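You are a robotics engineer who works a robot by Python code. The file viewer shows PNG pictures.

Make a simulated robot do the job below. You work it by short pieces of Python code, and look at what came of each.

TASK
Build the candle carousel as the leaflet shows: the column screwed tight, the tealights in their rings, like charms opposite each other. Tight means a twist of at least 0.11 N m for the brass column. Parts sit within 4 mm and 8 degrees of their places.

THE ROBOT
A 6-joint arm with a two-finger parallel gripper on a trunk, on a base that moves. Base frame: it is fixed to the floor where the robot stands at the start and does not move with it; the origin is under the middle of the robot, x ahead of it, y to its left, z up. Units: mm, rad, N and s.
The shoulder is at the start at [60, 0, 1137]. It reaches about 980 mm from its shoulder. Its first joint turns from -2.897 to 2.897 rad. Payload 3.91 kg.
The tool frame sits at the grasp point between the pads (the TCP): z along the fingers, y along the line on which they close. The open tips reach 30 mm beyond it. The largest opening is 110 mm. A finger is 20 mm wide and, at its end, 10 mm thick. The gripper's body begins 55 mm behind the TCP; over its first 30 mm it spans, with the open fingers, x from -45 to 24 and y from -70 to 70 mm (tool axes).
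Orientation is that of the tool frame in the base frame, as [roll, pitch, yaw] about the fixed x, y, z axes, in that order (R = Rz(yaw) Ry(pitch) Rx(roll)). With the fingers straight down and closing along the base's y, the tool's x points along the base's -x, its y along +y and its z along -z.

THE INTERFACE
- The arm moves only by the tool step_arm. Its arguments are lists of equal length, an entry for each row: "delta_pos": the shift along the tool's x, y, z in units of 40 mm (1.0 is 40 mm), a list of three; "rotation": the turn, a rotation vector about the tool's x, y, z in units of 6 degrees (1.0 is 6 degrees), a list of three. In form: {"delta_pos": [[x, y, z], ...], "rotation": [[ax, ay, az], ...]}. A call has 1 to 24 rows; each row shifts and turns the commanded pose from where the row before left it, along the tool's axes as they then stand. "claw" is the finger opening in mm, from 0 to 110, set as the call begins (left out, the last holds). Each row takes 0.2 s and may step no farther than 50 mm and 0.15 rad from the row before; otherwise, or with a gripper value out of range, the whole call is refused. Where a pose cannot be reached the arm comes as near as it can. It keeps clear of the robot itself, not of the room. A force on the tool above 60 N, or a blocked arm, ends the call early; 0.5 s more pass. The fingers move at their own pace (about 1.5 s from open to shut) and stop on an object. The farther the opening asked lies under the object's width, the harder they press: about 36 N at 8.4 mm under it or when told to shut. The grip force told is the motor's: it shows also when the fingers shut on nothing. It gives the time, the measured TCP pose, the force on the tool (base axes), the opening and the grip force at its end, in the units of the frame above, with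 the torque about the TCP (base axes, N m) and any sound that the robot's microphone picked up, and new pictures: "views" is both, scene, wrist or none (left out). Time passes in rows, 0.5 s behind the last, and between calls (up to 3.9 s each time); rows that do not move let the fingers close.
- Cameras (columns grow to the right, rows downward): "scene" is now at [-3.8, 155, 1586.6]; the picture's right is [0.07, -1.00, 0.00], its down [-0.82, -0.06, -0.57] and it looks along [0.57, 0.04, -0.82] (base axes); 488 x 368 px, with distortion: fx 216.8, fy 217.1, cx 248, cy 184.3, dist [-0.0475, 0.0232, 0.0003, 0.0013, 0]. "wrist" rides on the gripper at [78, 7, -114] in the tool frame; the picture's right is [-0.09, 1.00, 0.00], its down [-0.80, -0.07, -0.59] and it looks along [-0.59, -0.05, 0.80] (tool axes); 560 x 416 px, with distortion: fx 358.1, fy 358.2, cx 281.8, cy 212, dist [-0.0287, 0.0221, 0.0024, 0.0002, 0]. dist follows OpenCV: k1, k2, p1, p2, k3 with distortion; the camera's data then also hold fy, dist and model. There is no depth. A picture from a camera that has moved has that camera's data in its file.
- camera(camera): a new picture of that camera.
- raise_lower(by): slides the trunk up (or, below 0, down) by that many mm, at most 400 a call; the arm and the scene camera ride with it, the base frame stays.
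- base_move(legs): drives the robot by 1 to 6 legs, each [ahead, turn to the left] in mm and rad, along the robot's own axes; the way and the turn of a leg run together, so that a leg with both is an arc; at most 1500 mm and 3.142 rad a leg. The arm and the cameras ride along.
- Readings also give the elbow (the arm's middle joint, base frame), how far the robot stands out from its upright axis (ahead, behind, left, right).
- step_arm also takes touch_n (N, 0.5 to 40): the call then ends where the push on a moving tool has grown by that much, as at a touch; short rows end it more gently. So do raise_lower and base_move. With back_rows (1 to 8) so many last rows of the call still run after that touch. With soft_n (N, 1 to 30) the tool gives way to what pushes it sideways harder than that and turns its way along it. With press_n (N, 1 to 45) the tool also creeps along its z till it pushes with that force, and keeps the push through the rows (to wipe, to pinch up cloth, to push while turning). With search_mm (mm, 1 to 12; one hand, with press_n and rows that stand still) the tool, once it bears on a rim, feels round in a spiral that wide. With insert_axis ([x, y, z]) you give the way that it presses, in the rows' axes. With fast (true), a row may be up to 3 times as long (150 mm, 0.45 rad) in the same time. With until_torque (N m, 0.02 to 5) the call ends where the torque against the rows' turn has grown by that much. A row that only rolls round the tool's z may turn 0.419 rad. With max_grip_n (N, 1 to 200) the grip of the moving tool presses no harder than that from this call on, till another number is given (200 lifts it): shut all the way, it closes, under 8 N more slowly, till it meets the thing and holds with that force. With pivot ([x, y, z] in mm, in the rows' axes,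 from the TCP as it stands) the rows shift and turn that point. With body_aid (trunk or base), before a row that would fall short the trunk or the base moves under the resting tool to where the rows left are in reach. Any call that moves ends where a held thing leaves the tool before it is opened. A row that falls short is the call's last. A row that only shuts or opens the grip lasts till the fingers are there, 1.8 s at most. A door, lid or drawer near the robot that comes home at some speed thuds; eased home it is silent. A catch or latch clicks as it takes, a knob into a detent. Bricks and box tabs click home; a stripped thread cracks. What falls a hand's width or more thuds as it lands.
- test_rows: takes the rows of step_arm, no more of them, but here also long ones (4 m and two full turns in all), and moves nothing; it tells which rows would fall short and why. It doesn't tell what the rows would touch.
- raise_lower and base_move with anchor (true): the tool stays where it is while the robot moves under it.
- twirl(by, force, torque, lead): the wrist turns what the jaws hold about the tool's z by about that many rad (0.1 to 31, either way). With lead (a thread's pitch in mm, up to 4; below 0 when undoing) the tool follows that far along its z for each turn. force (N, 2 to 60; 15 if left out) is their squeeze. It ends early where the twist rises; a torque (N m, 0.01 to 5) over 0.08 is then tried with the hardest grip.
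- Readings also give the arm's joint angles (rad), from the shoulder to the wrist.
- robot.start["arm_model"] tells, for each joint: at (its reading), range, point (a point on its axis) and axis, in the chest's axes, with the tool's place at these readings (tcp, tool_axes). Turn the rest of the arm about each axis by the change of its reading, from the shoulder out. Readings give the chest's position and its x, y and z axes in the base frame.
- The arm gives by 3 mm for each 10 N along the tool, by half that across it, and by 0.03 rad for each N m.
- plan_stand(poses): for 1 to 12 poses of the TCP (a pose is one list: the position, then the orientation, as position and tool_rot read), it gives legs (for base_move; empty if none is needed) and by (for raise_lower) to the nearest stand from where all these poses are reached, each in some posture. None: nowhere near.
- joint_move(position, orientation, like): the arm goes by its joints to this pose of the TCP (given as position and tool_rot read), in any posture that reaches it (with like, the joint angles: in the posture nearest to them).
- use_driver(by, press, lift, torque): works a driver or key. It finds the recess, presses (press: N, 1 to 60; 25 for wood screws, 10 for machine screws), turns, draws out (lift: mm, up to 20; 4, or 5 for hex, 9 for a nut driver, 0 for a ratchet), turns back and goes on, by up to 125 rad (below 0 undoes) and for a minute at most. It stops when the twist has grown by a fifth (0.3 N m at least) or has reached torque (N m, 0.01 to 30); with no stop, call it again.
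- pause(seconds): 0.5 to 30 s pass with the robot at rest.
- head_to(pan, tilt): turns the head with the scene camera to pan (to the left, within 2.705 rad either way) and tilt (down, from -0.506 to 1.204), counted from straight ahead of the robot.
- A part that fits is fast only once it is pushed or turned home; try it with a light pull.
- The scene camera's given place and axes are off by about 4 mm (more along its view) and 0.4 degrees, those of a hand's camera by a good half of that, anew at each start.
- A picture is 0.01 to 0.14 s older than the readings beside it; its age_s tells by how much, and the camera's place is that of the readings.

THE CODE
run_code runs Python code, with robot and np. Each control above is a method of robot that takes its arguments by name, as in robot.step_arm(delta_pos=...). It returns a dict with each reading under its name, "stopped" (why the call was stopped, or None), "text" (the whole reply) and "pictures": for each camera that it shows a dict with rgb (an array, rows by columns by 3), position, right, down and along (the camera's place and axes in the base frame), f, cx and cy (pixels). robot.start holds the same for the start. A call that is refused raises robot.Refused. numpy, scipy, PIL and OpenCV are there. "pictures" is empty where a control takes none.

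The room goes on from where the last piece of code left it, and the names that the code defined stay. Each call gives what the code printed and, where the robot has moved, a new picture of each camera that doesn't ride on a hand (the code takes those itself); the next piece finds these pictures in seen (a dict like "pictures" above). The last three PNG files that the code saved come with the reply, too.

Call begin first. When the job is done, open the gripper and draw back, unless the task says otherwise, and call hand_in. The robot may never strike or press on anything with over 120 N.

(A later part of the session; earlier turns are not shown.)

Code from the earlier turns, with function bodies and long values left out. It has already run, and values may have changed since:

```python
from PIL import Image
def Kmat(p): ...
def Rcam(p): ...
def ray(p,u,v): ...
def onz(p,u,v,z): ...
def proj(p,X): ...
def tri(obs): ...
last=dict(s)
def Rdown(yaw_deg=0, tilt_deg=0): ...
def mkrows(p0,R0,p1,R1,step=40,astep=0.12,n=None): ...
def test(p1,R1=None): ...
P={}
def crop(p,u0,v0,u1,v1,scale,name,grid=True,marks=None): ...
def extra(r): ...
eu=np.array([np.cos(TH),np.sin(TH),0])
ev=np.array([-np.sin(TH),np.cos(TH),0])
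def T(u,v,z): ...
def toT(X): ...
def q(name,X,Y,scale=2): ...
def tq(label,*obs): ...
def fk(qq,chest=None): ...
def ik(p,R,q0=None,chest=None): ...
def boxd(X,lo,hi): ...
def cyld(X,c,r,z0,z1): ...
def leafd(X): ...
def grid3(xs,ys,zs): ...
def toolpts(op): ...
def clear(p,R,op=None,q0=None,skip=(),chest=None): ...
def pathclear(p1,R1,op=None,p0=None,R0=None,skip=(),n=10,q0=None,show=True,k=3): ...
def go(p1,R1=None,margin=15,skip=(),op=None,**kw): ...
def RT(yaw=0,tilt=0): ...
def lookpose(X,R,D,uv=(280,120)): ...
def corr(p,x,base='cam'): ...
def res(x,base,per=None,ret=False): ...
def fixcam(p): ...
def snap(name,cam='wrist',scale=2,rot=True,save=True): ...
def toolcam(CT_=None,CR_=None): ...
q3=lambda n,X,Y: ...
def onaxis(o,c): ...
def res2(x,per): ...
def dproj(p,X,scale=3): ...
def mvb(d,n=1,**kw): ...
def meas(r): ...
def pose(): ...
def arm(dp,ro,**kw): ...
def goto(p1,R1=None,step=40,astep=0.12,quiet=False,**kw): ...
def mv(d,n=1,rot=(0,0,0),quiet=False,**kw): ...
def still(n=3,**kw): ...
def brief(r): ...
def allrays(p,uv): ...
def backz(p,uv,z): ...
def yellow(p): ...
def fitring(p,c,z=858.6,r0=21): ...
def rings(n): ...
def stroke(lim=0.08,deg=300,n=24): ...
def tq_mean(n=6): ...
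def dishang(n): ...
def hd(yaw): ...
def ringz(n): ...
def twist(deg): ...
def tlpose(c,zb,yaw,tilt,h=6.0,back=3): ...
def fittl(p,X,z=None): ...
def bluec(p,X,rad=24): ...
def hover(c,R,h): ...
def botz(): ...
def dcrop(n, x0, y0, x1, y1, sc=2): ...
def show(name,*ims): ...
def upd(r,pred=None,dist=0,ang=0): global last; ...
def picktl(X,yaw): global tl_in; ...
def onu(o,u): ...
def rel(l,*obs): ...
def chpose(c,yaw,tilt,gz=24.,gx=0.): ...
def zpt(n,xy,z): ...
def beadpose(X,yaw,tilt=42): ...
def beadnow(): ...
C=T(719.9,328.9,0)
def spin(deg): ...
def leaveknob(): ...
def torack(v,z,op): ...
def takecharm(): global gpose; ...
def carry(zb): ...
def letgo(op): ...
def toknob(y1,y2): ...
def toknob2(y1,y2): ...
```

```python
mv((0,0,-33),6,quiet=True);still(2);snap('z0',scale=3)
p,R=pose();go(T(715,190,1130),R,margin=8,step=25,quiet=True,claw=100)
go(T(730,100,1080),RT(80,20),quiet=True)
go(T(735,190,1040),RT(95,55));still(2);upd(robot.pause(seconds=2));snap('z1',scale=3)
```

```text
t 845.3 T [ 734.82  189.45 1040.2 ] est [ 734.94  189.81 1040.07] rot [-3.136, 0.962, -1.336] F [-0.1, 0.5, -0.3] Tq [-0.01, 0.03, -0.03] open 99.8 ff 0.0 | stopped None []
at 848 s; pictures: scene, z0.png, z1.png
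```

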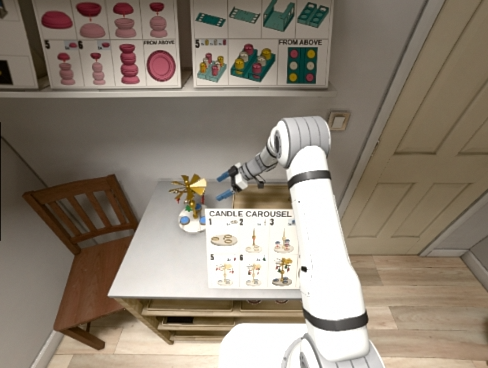

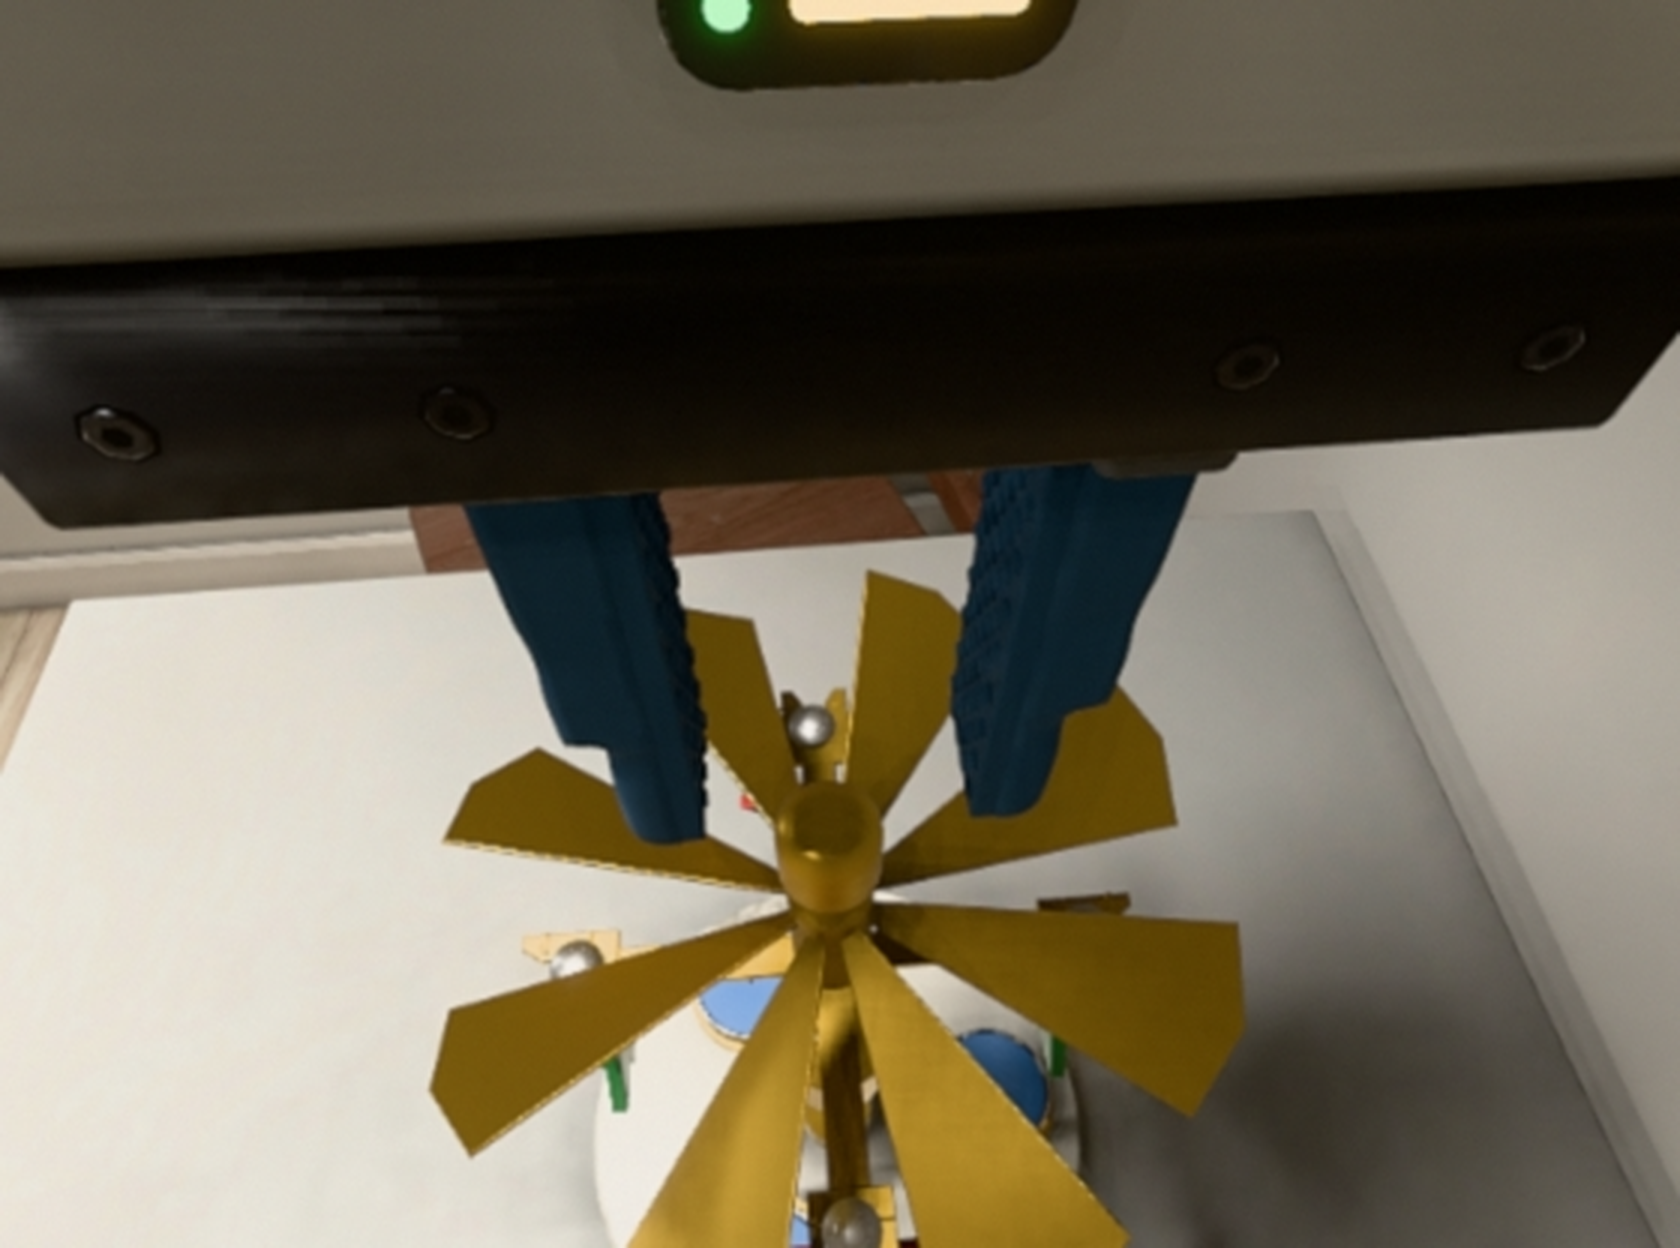

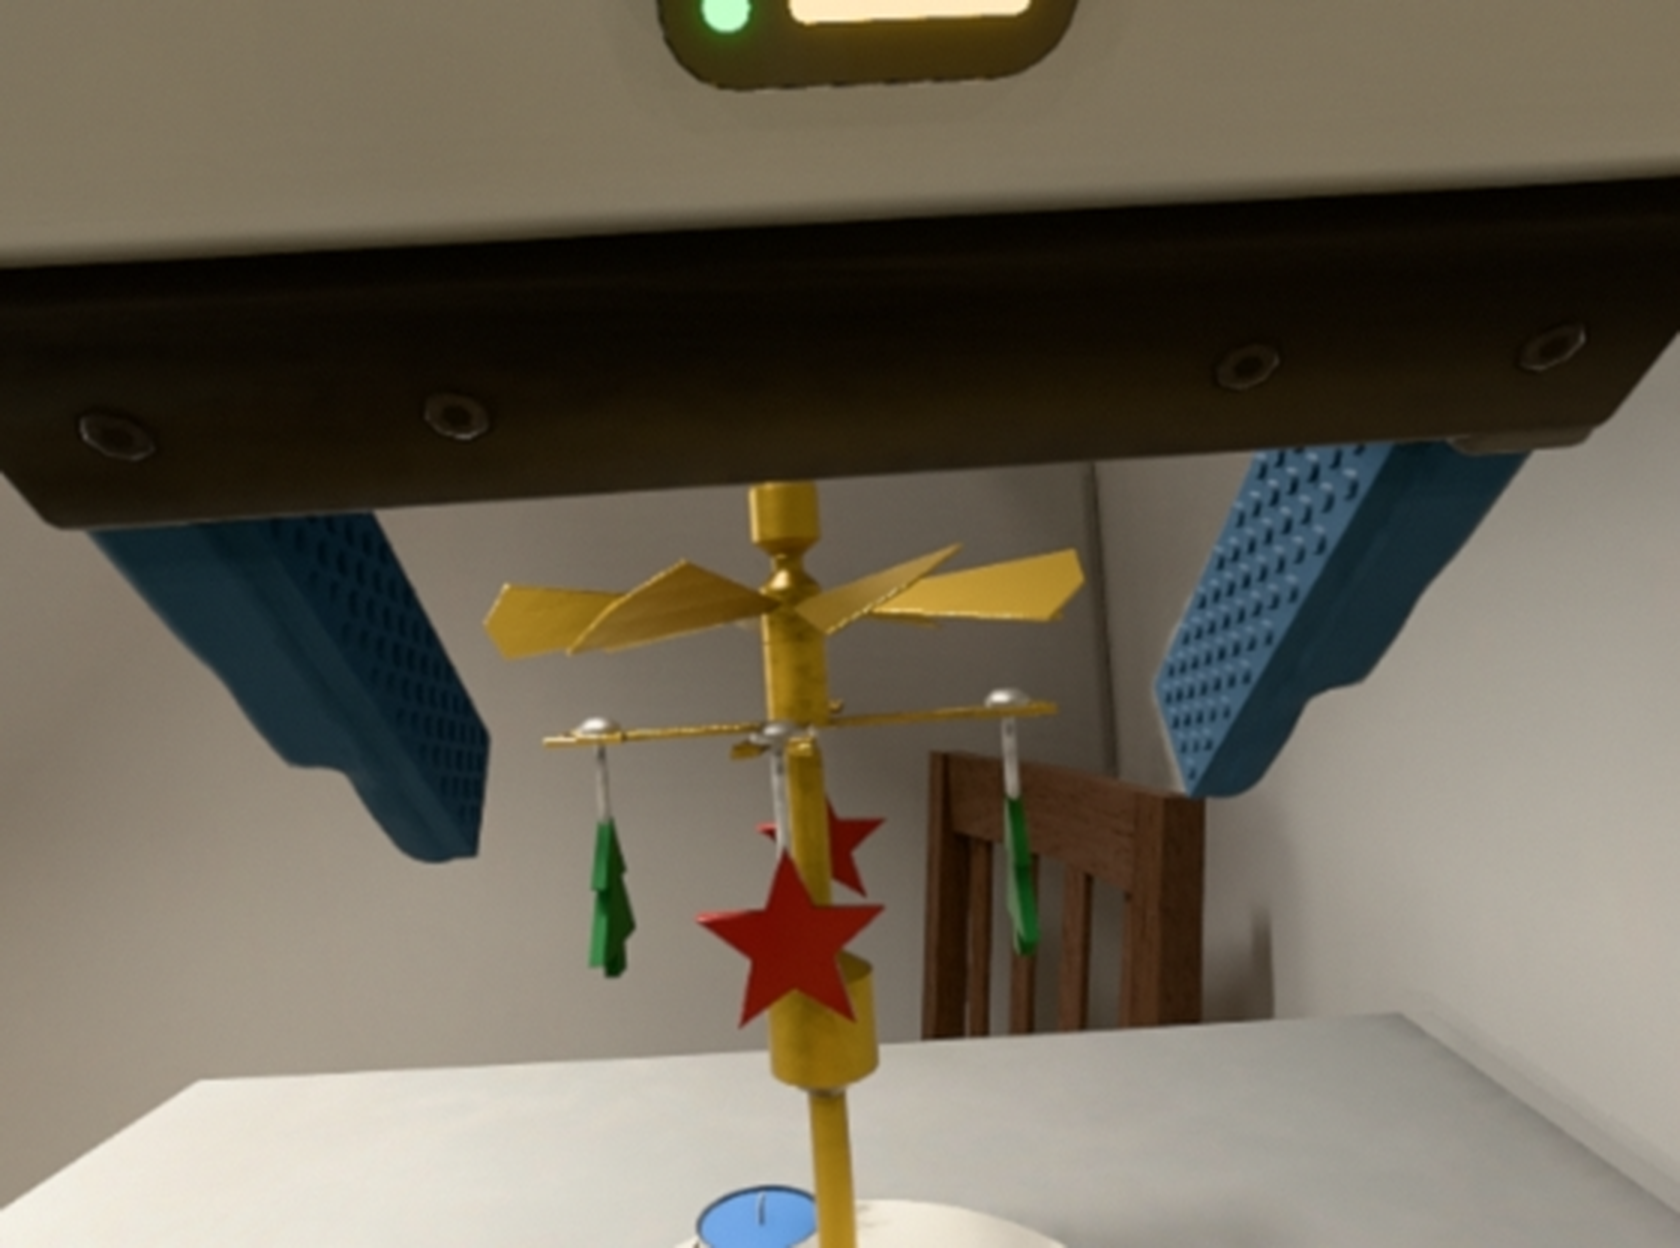

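```python
show('a',dcrop('z0',750,660,890,800,5),dcrop('r4',740,580,880,720,5))
show('b',dcrop('r1',740,580,880,720,5),dcrop('r2',740,580,880,720,5))
for n,xy in (('z0',(811,725)),('r4',(809,645)),('r2',(813,641)),('r1',(811,647))):
    X=zpt(n,xy,1023.5);print(n,toT(X),np.linalg.norm((X-C)[:2]))
for n,xy in (('z0',(576,963)),('z0',(852,1226)),('r4',(855,1205))):
    X=zpt(n,xy,1023.5);print(n,toT(X),np.linalg.norm((X-C)[:2]))
```

```text
z0 [ 719.82  382.88 1023.5 ] 53.97875051979896
r4 [ 719.36  382.7  1023.5 ] 53.79968268516935
r2 [ 773.12  328.47 1023.5 ] 53.22580413502746
r1 [ 719.81  276.84 1023.5 ] 52.05881482429371
z0 [ 667.41  331.37 1023.5 ] 52.551275839475565
z0 [ 718.78  279.01 1023.5 ] 49.904908586277664
r4 [ 718.12  277.84 1023.5 ] 51.08857941331583
at 848 s; pictures: a.png, b.png
```

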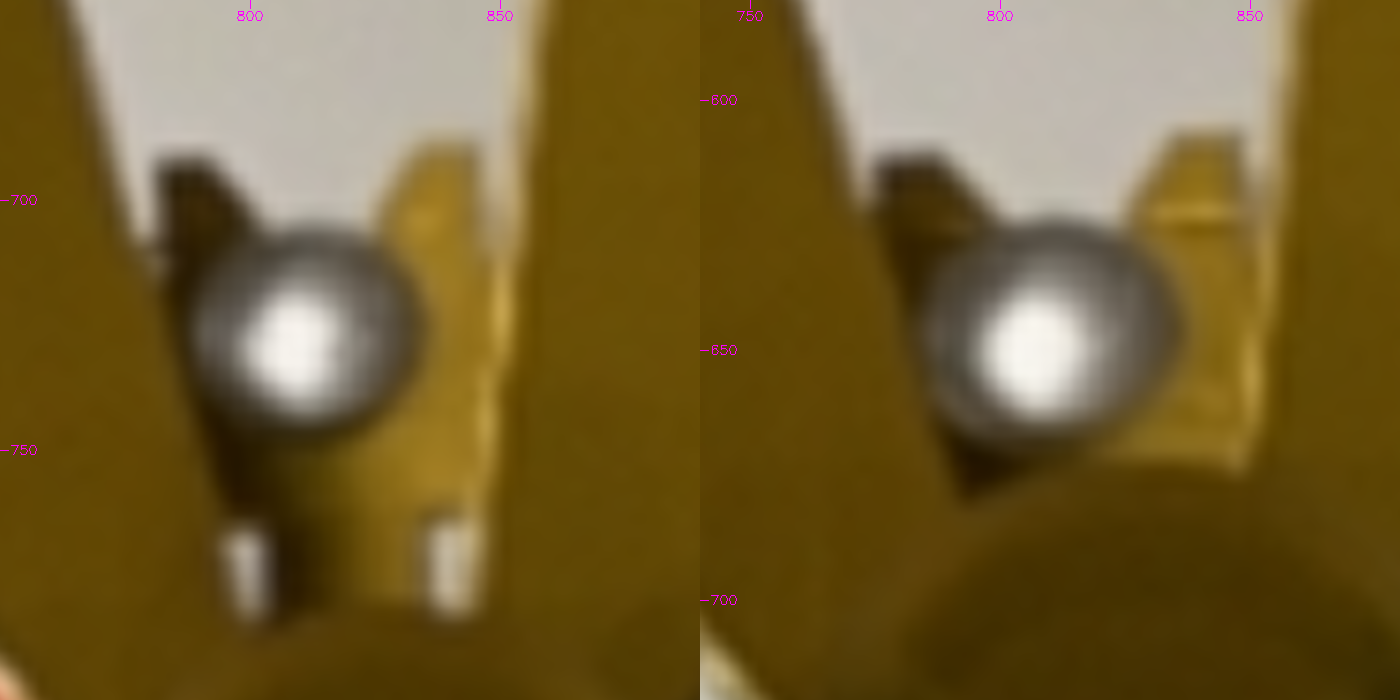

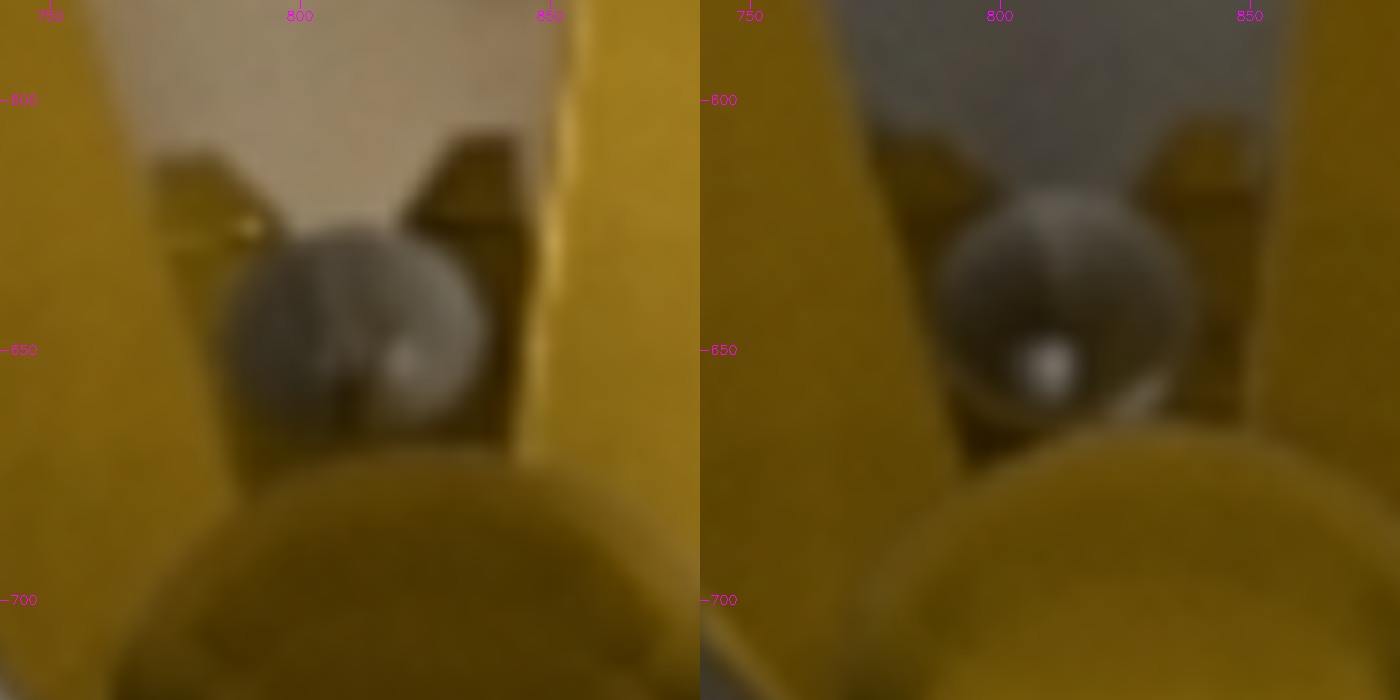

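```python
go(T(730,130,1075),RT(92,28));still(2);snap('z2',scale=3)
go(T(730,100,1080),RT(80,20),quiet=True)
go(T(640,150,1210),RT(0,0),quiet=True)
go(T(470,0,1270),RT(0,0));still(3)
upd(robot.pause(seconds=5));brief(last)
snap('z3',cam='scene',scale=3)
```

```text
t 849.0 T [ 731.82  128.57 1075.4 ] est [ 730.53  129.58 1075.12] rot [3.139, 0.487, -1.396] F [-0.1, 0.2, -0.2] Tq [0.02, 0.01, -0.02] open 99.8 ff 0.0 | stopped None []
t 855.2 T [ 468.2     0.94 1270.7 ] est [ 469.12    0.46 1270.34] rot [3.139, 0.002, -2.996] F [1.1, -0.6, -0.7] Tq [-0.01, 0.04, 0.03] open 99.8 ff 0.0 | stopped None []
t 860.9 T [ 468.57    1.39 1270.2 ] est [ 468.9     0.78 1270.33] rot [3.141, 0.0, -2.996] F [-0.3, 0.1, 0.1] Tq [-0.02, 0.0, 0.0] open 99.8 ff 0.0 | stopped None ['mean force: [0.02, 0.0, -0.14]']
at 861 s; pictures: scene, z2.png, z3.png
```

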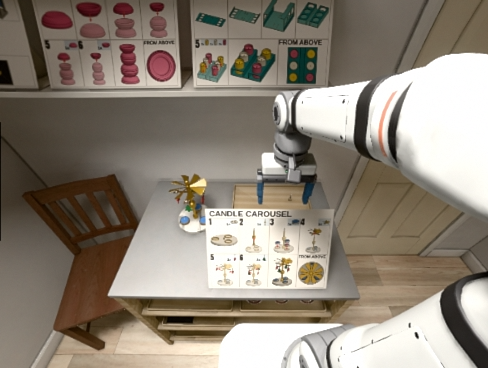

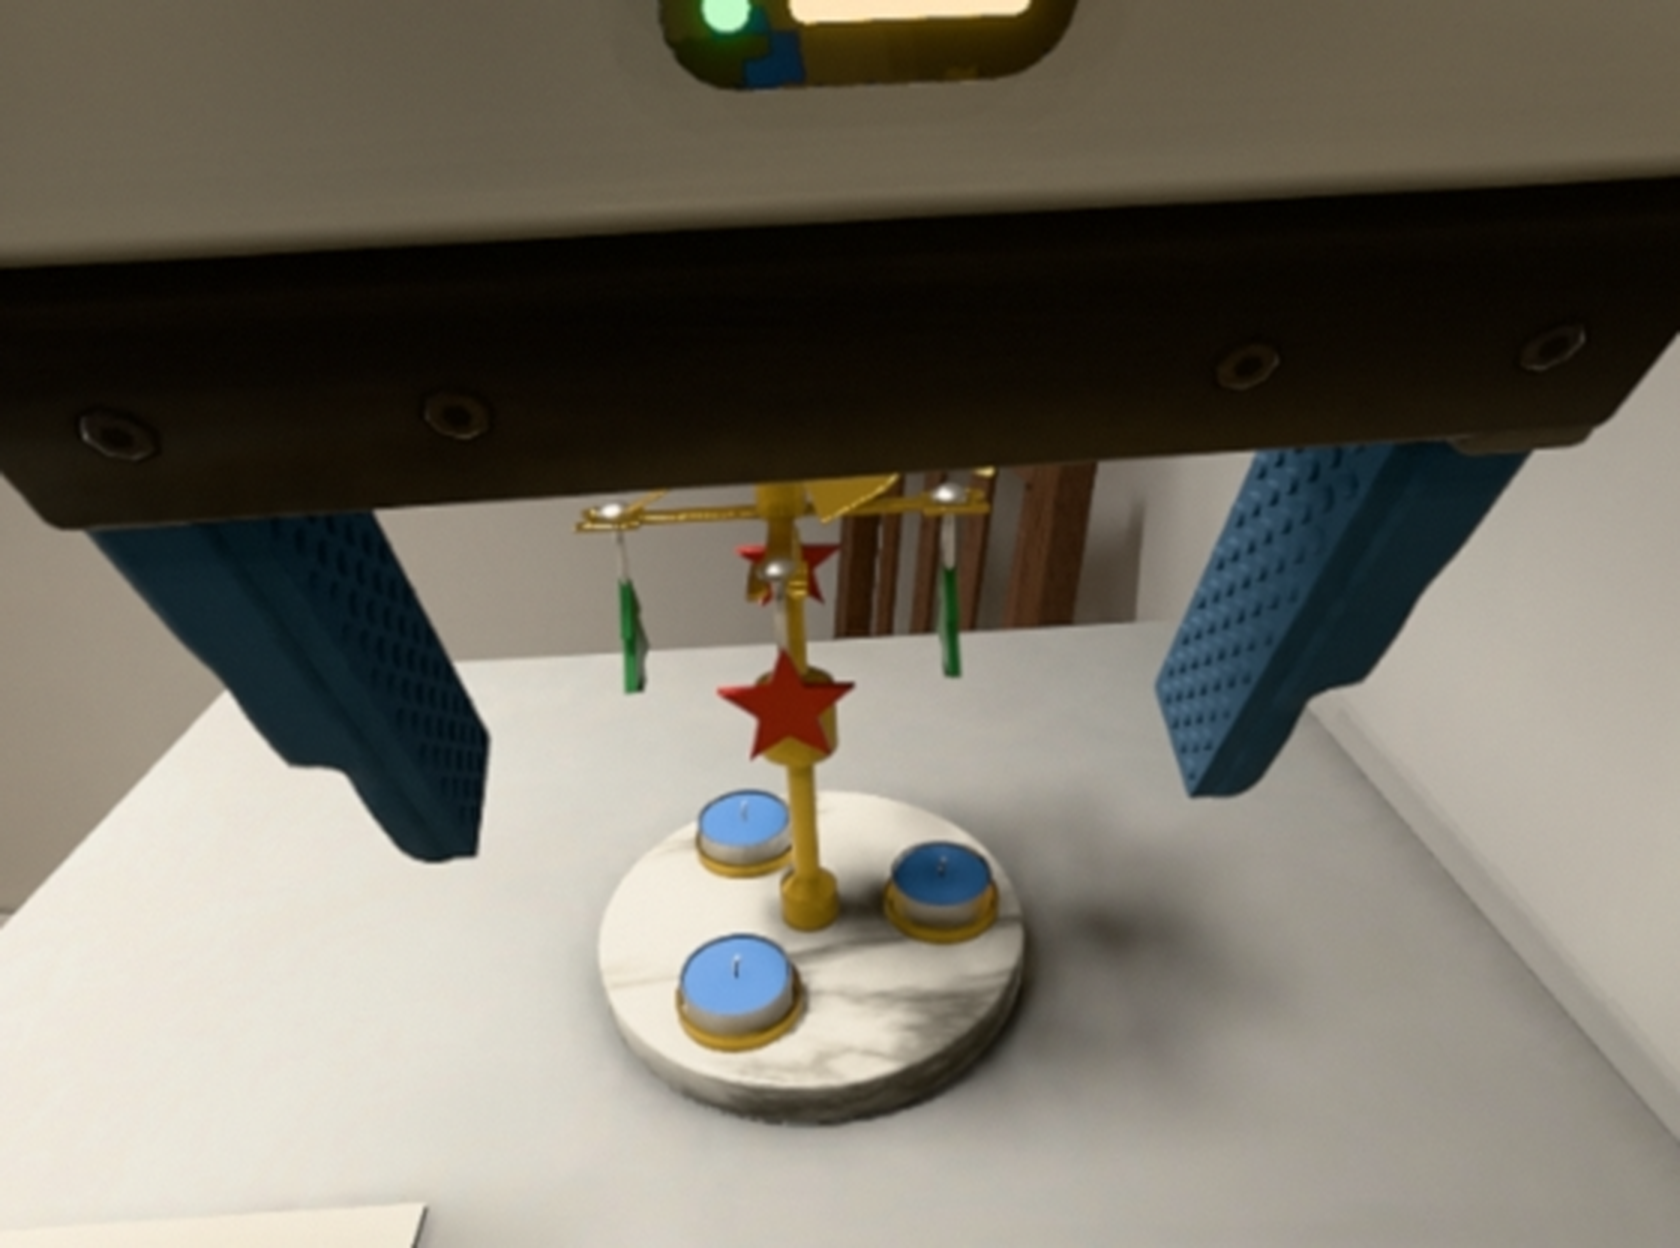

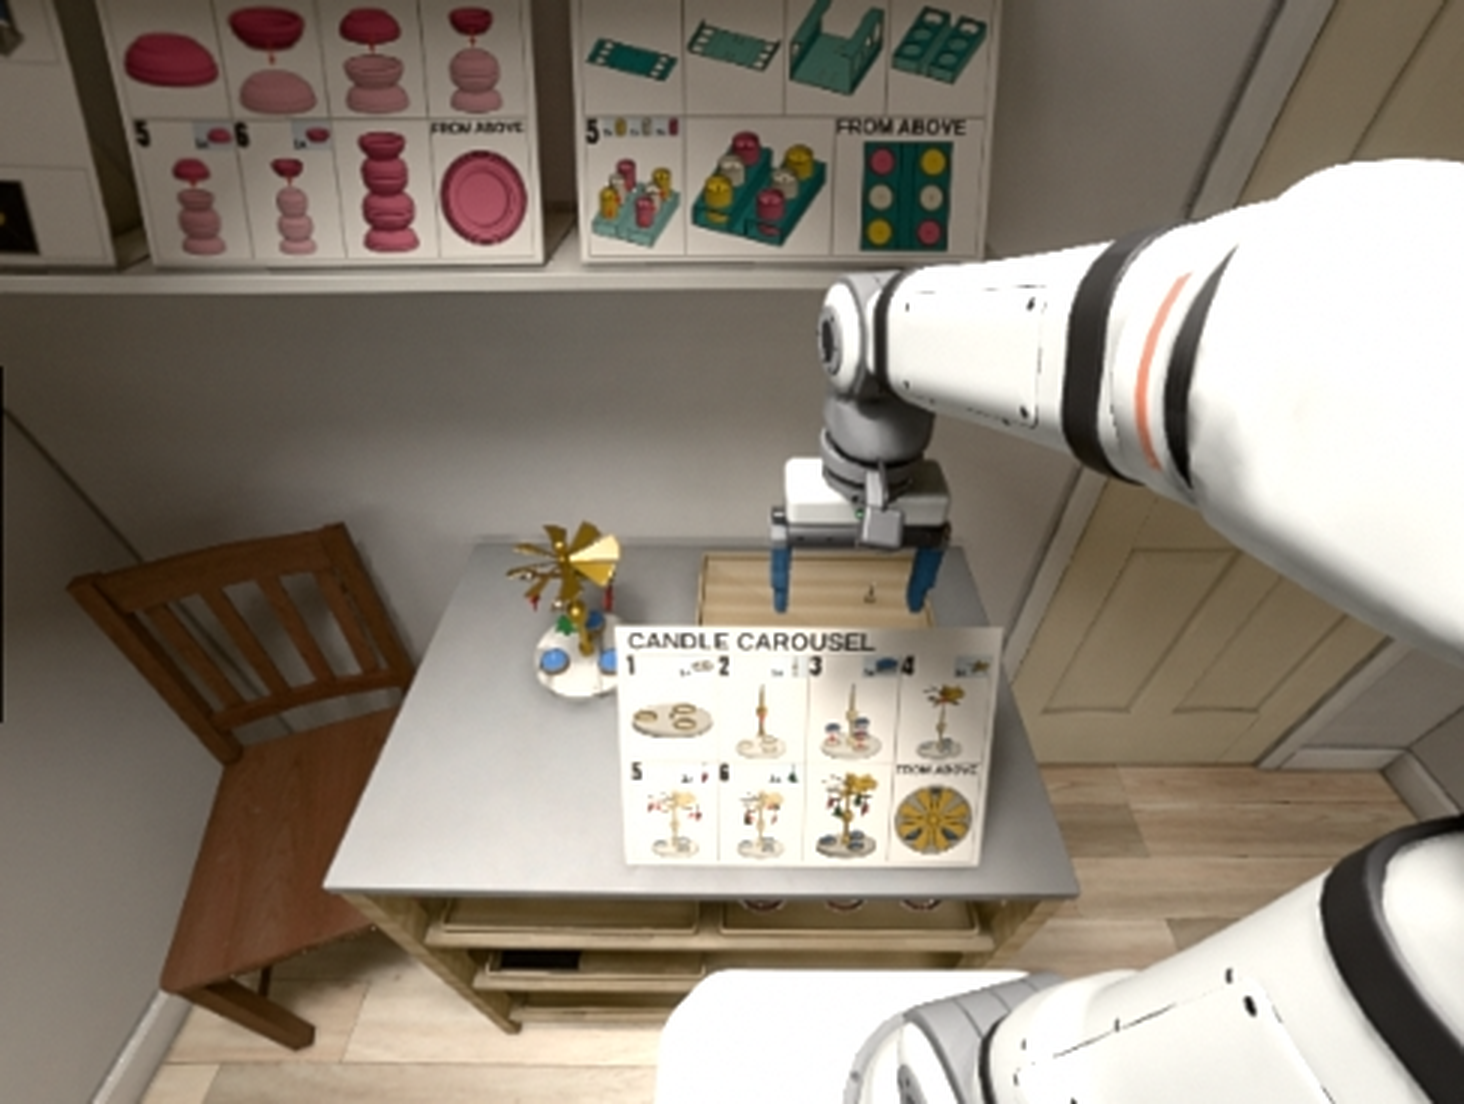

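```python
ims=[Image.fromarray(P[n]['rgb']).rotate(180) for n in ('l3','l4','l5','l6','t1','t2')]
W,H=ims[0].size
o=Image.new('RGB',(W*3,H*2))
for i,im in enumerate(ims): o.paste(im.resize((W,H)),((i%3)*W,(i//3)*H))
o.save('a.png')
snap('z4',scale=2)
```

```text
at 861 s; pictures: a.png, z4.png
```

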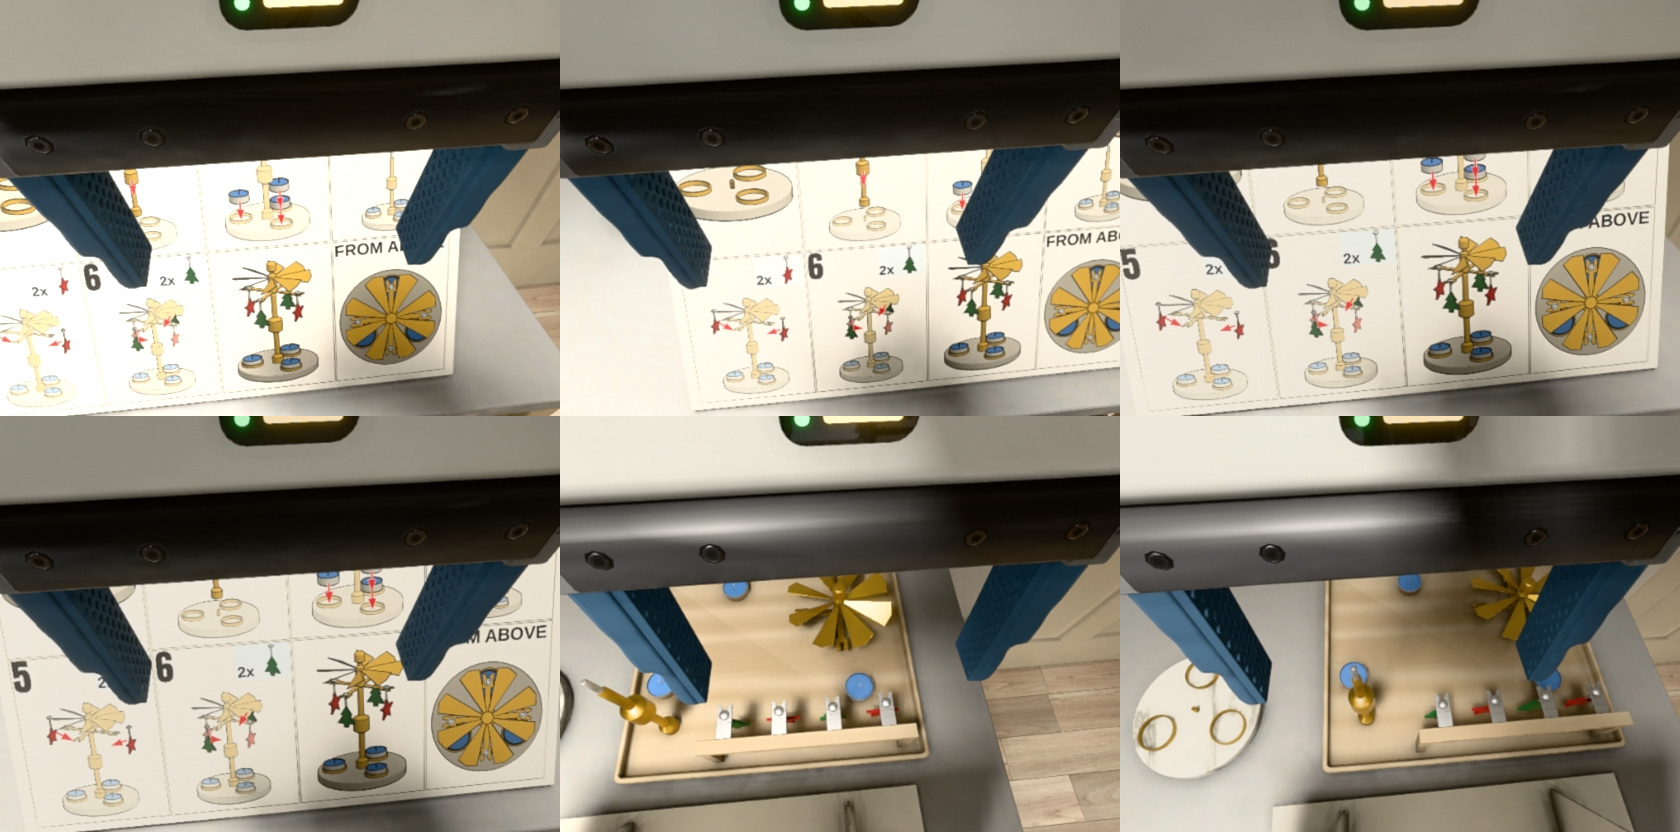

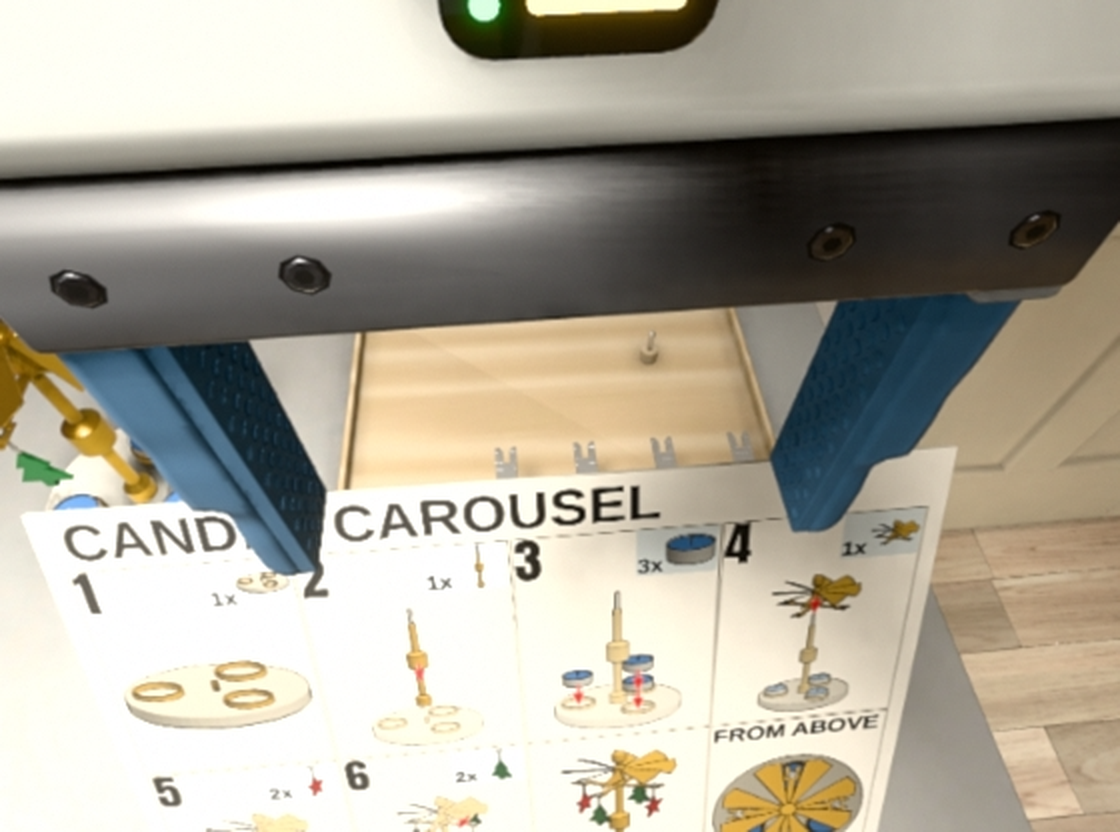

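Request:
hand_in()

```text
Handed in.
```

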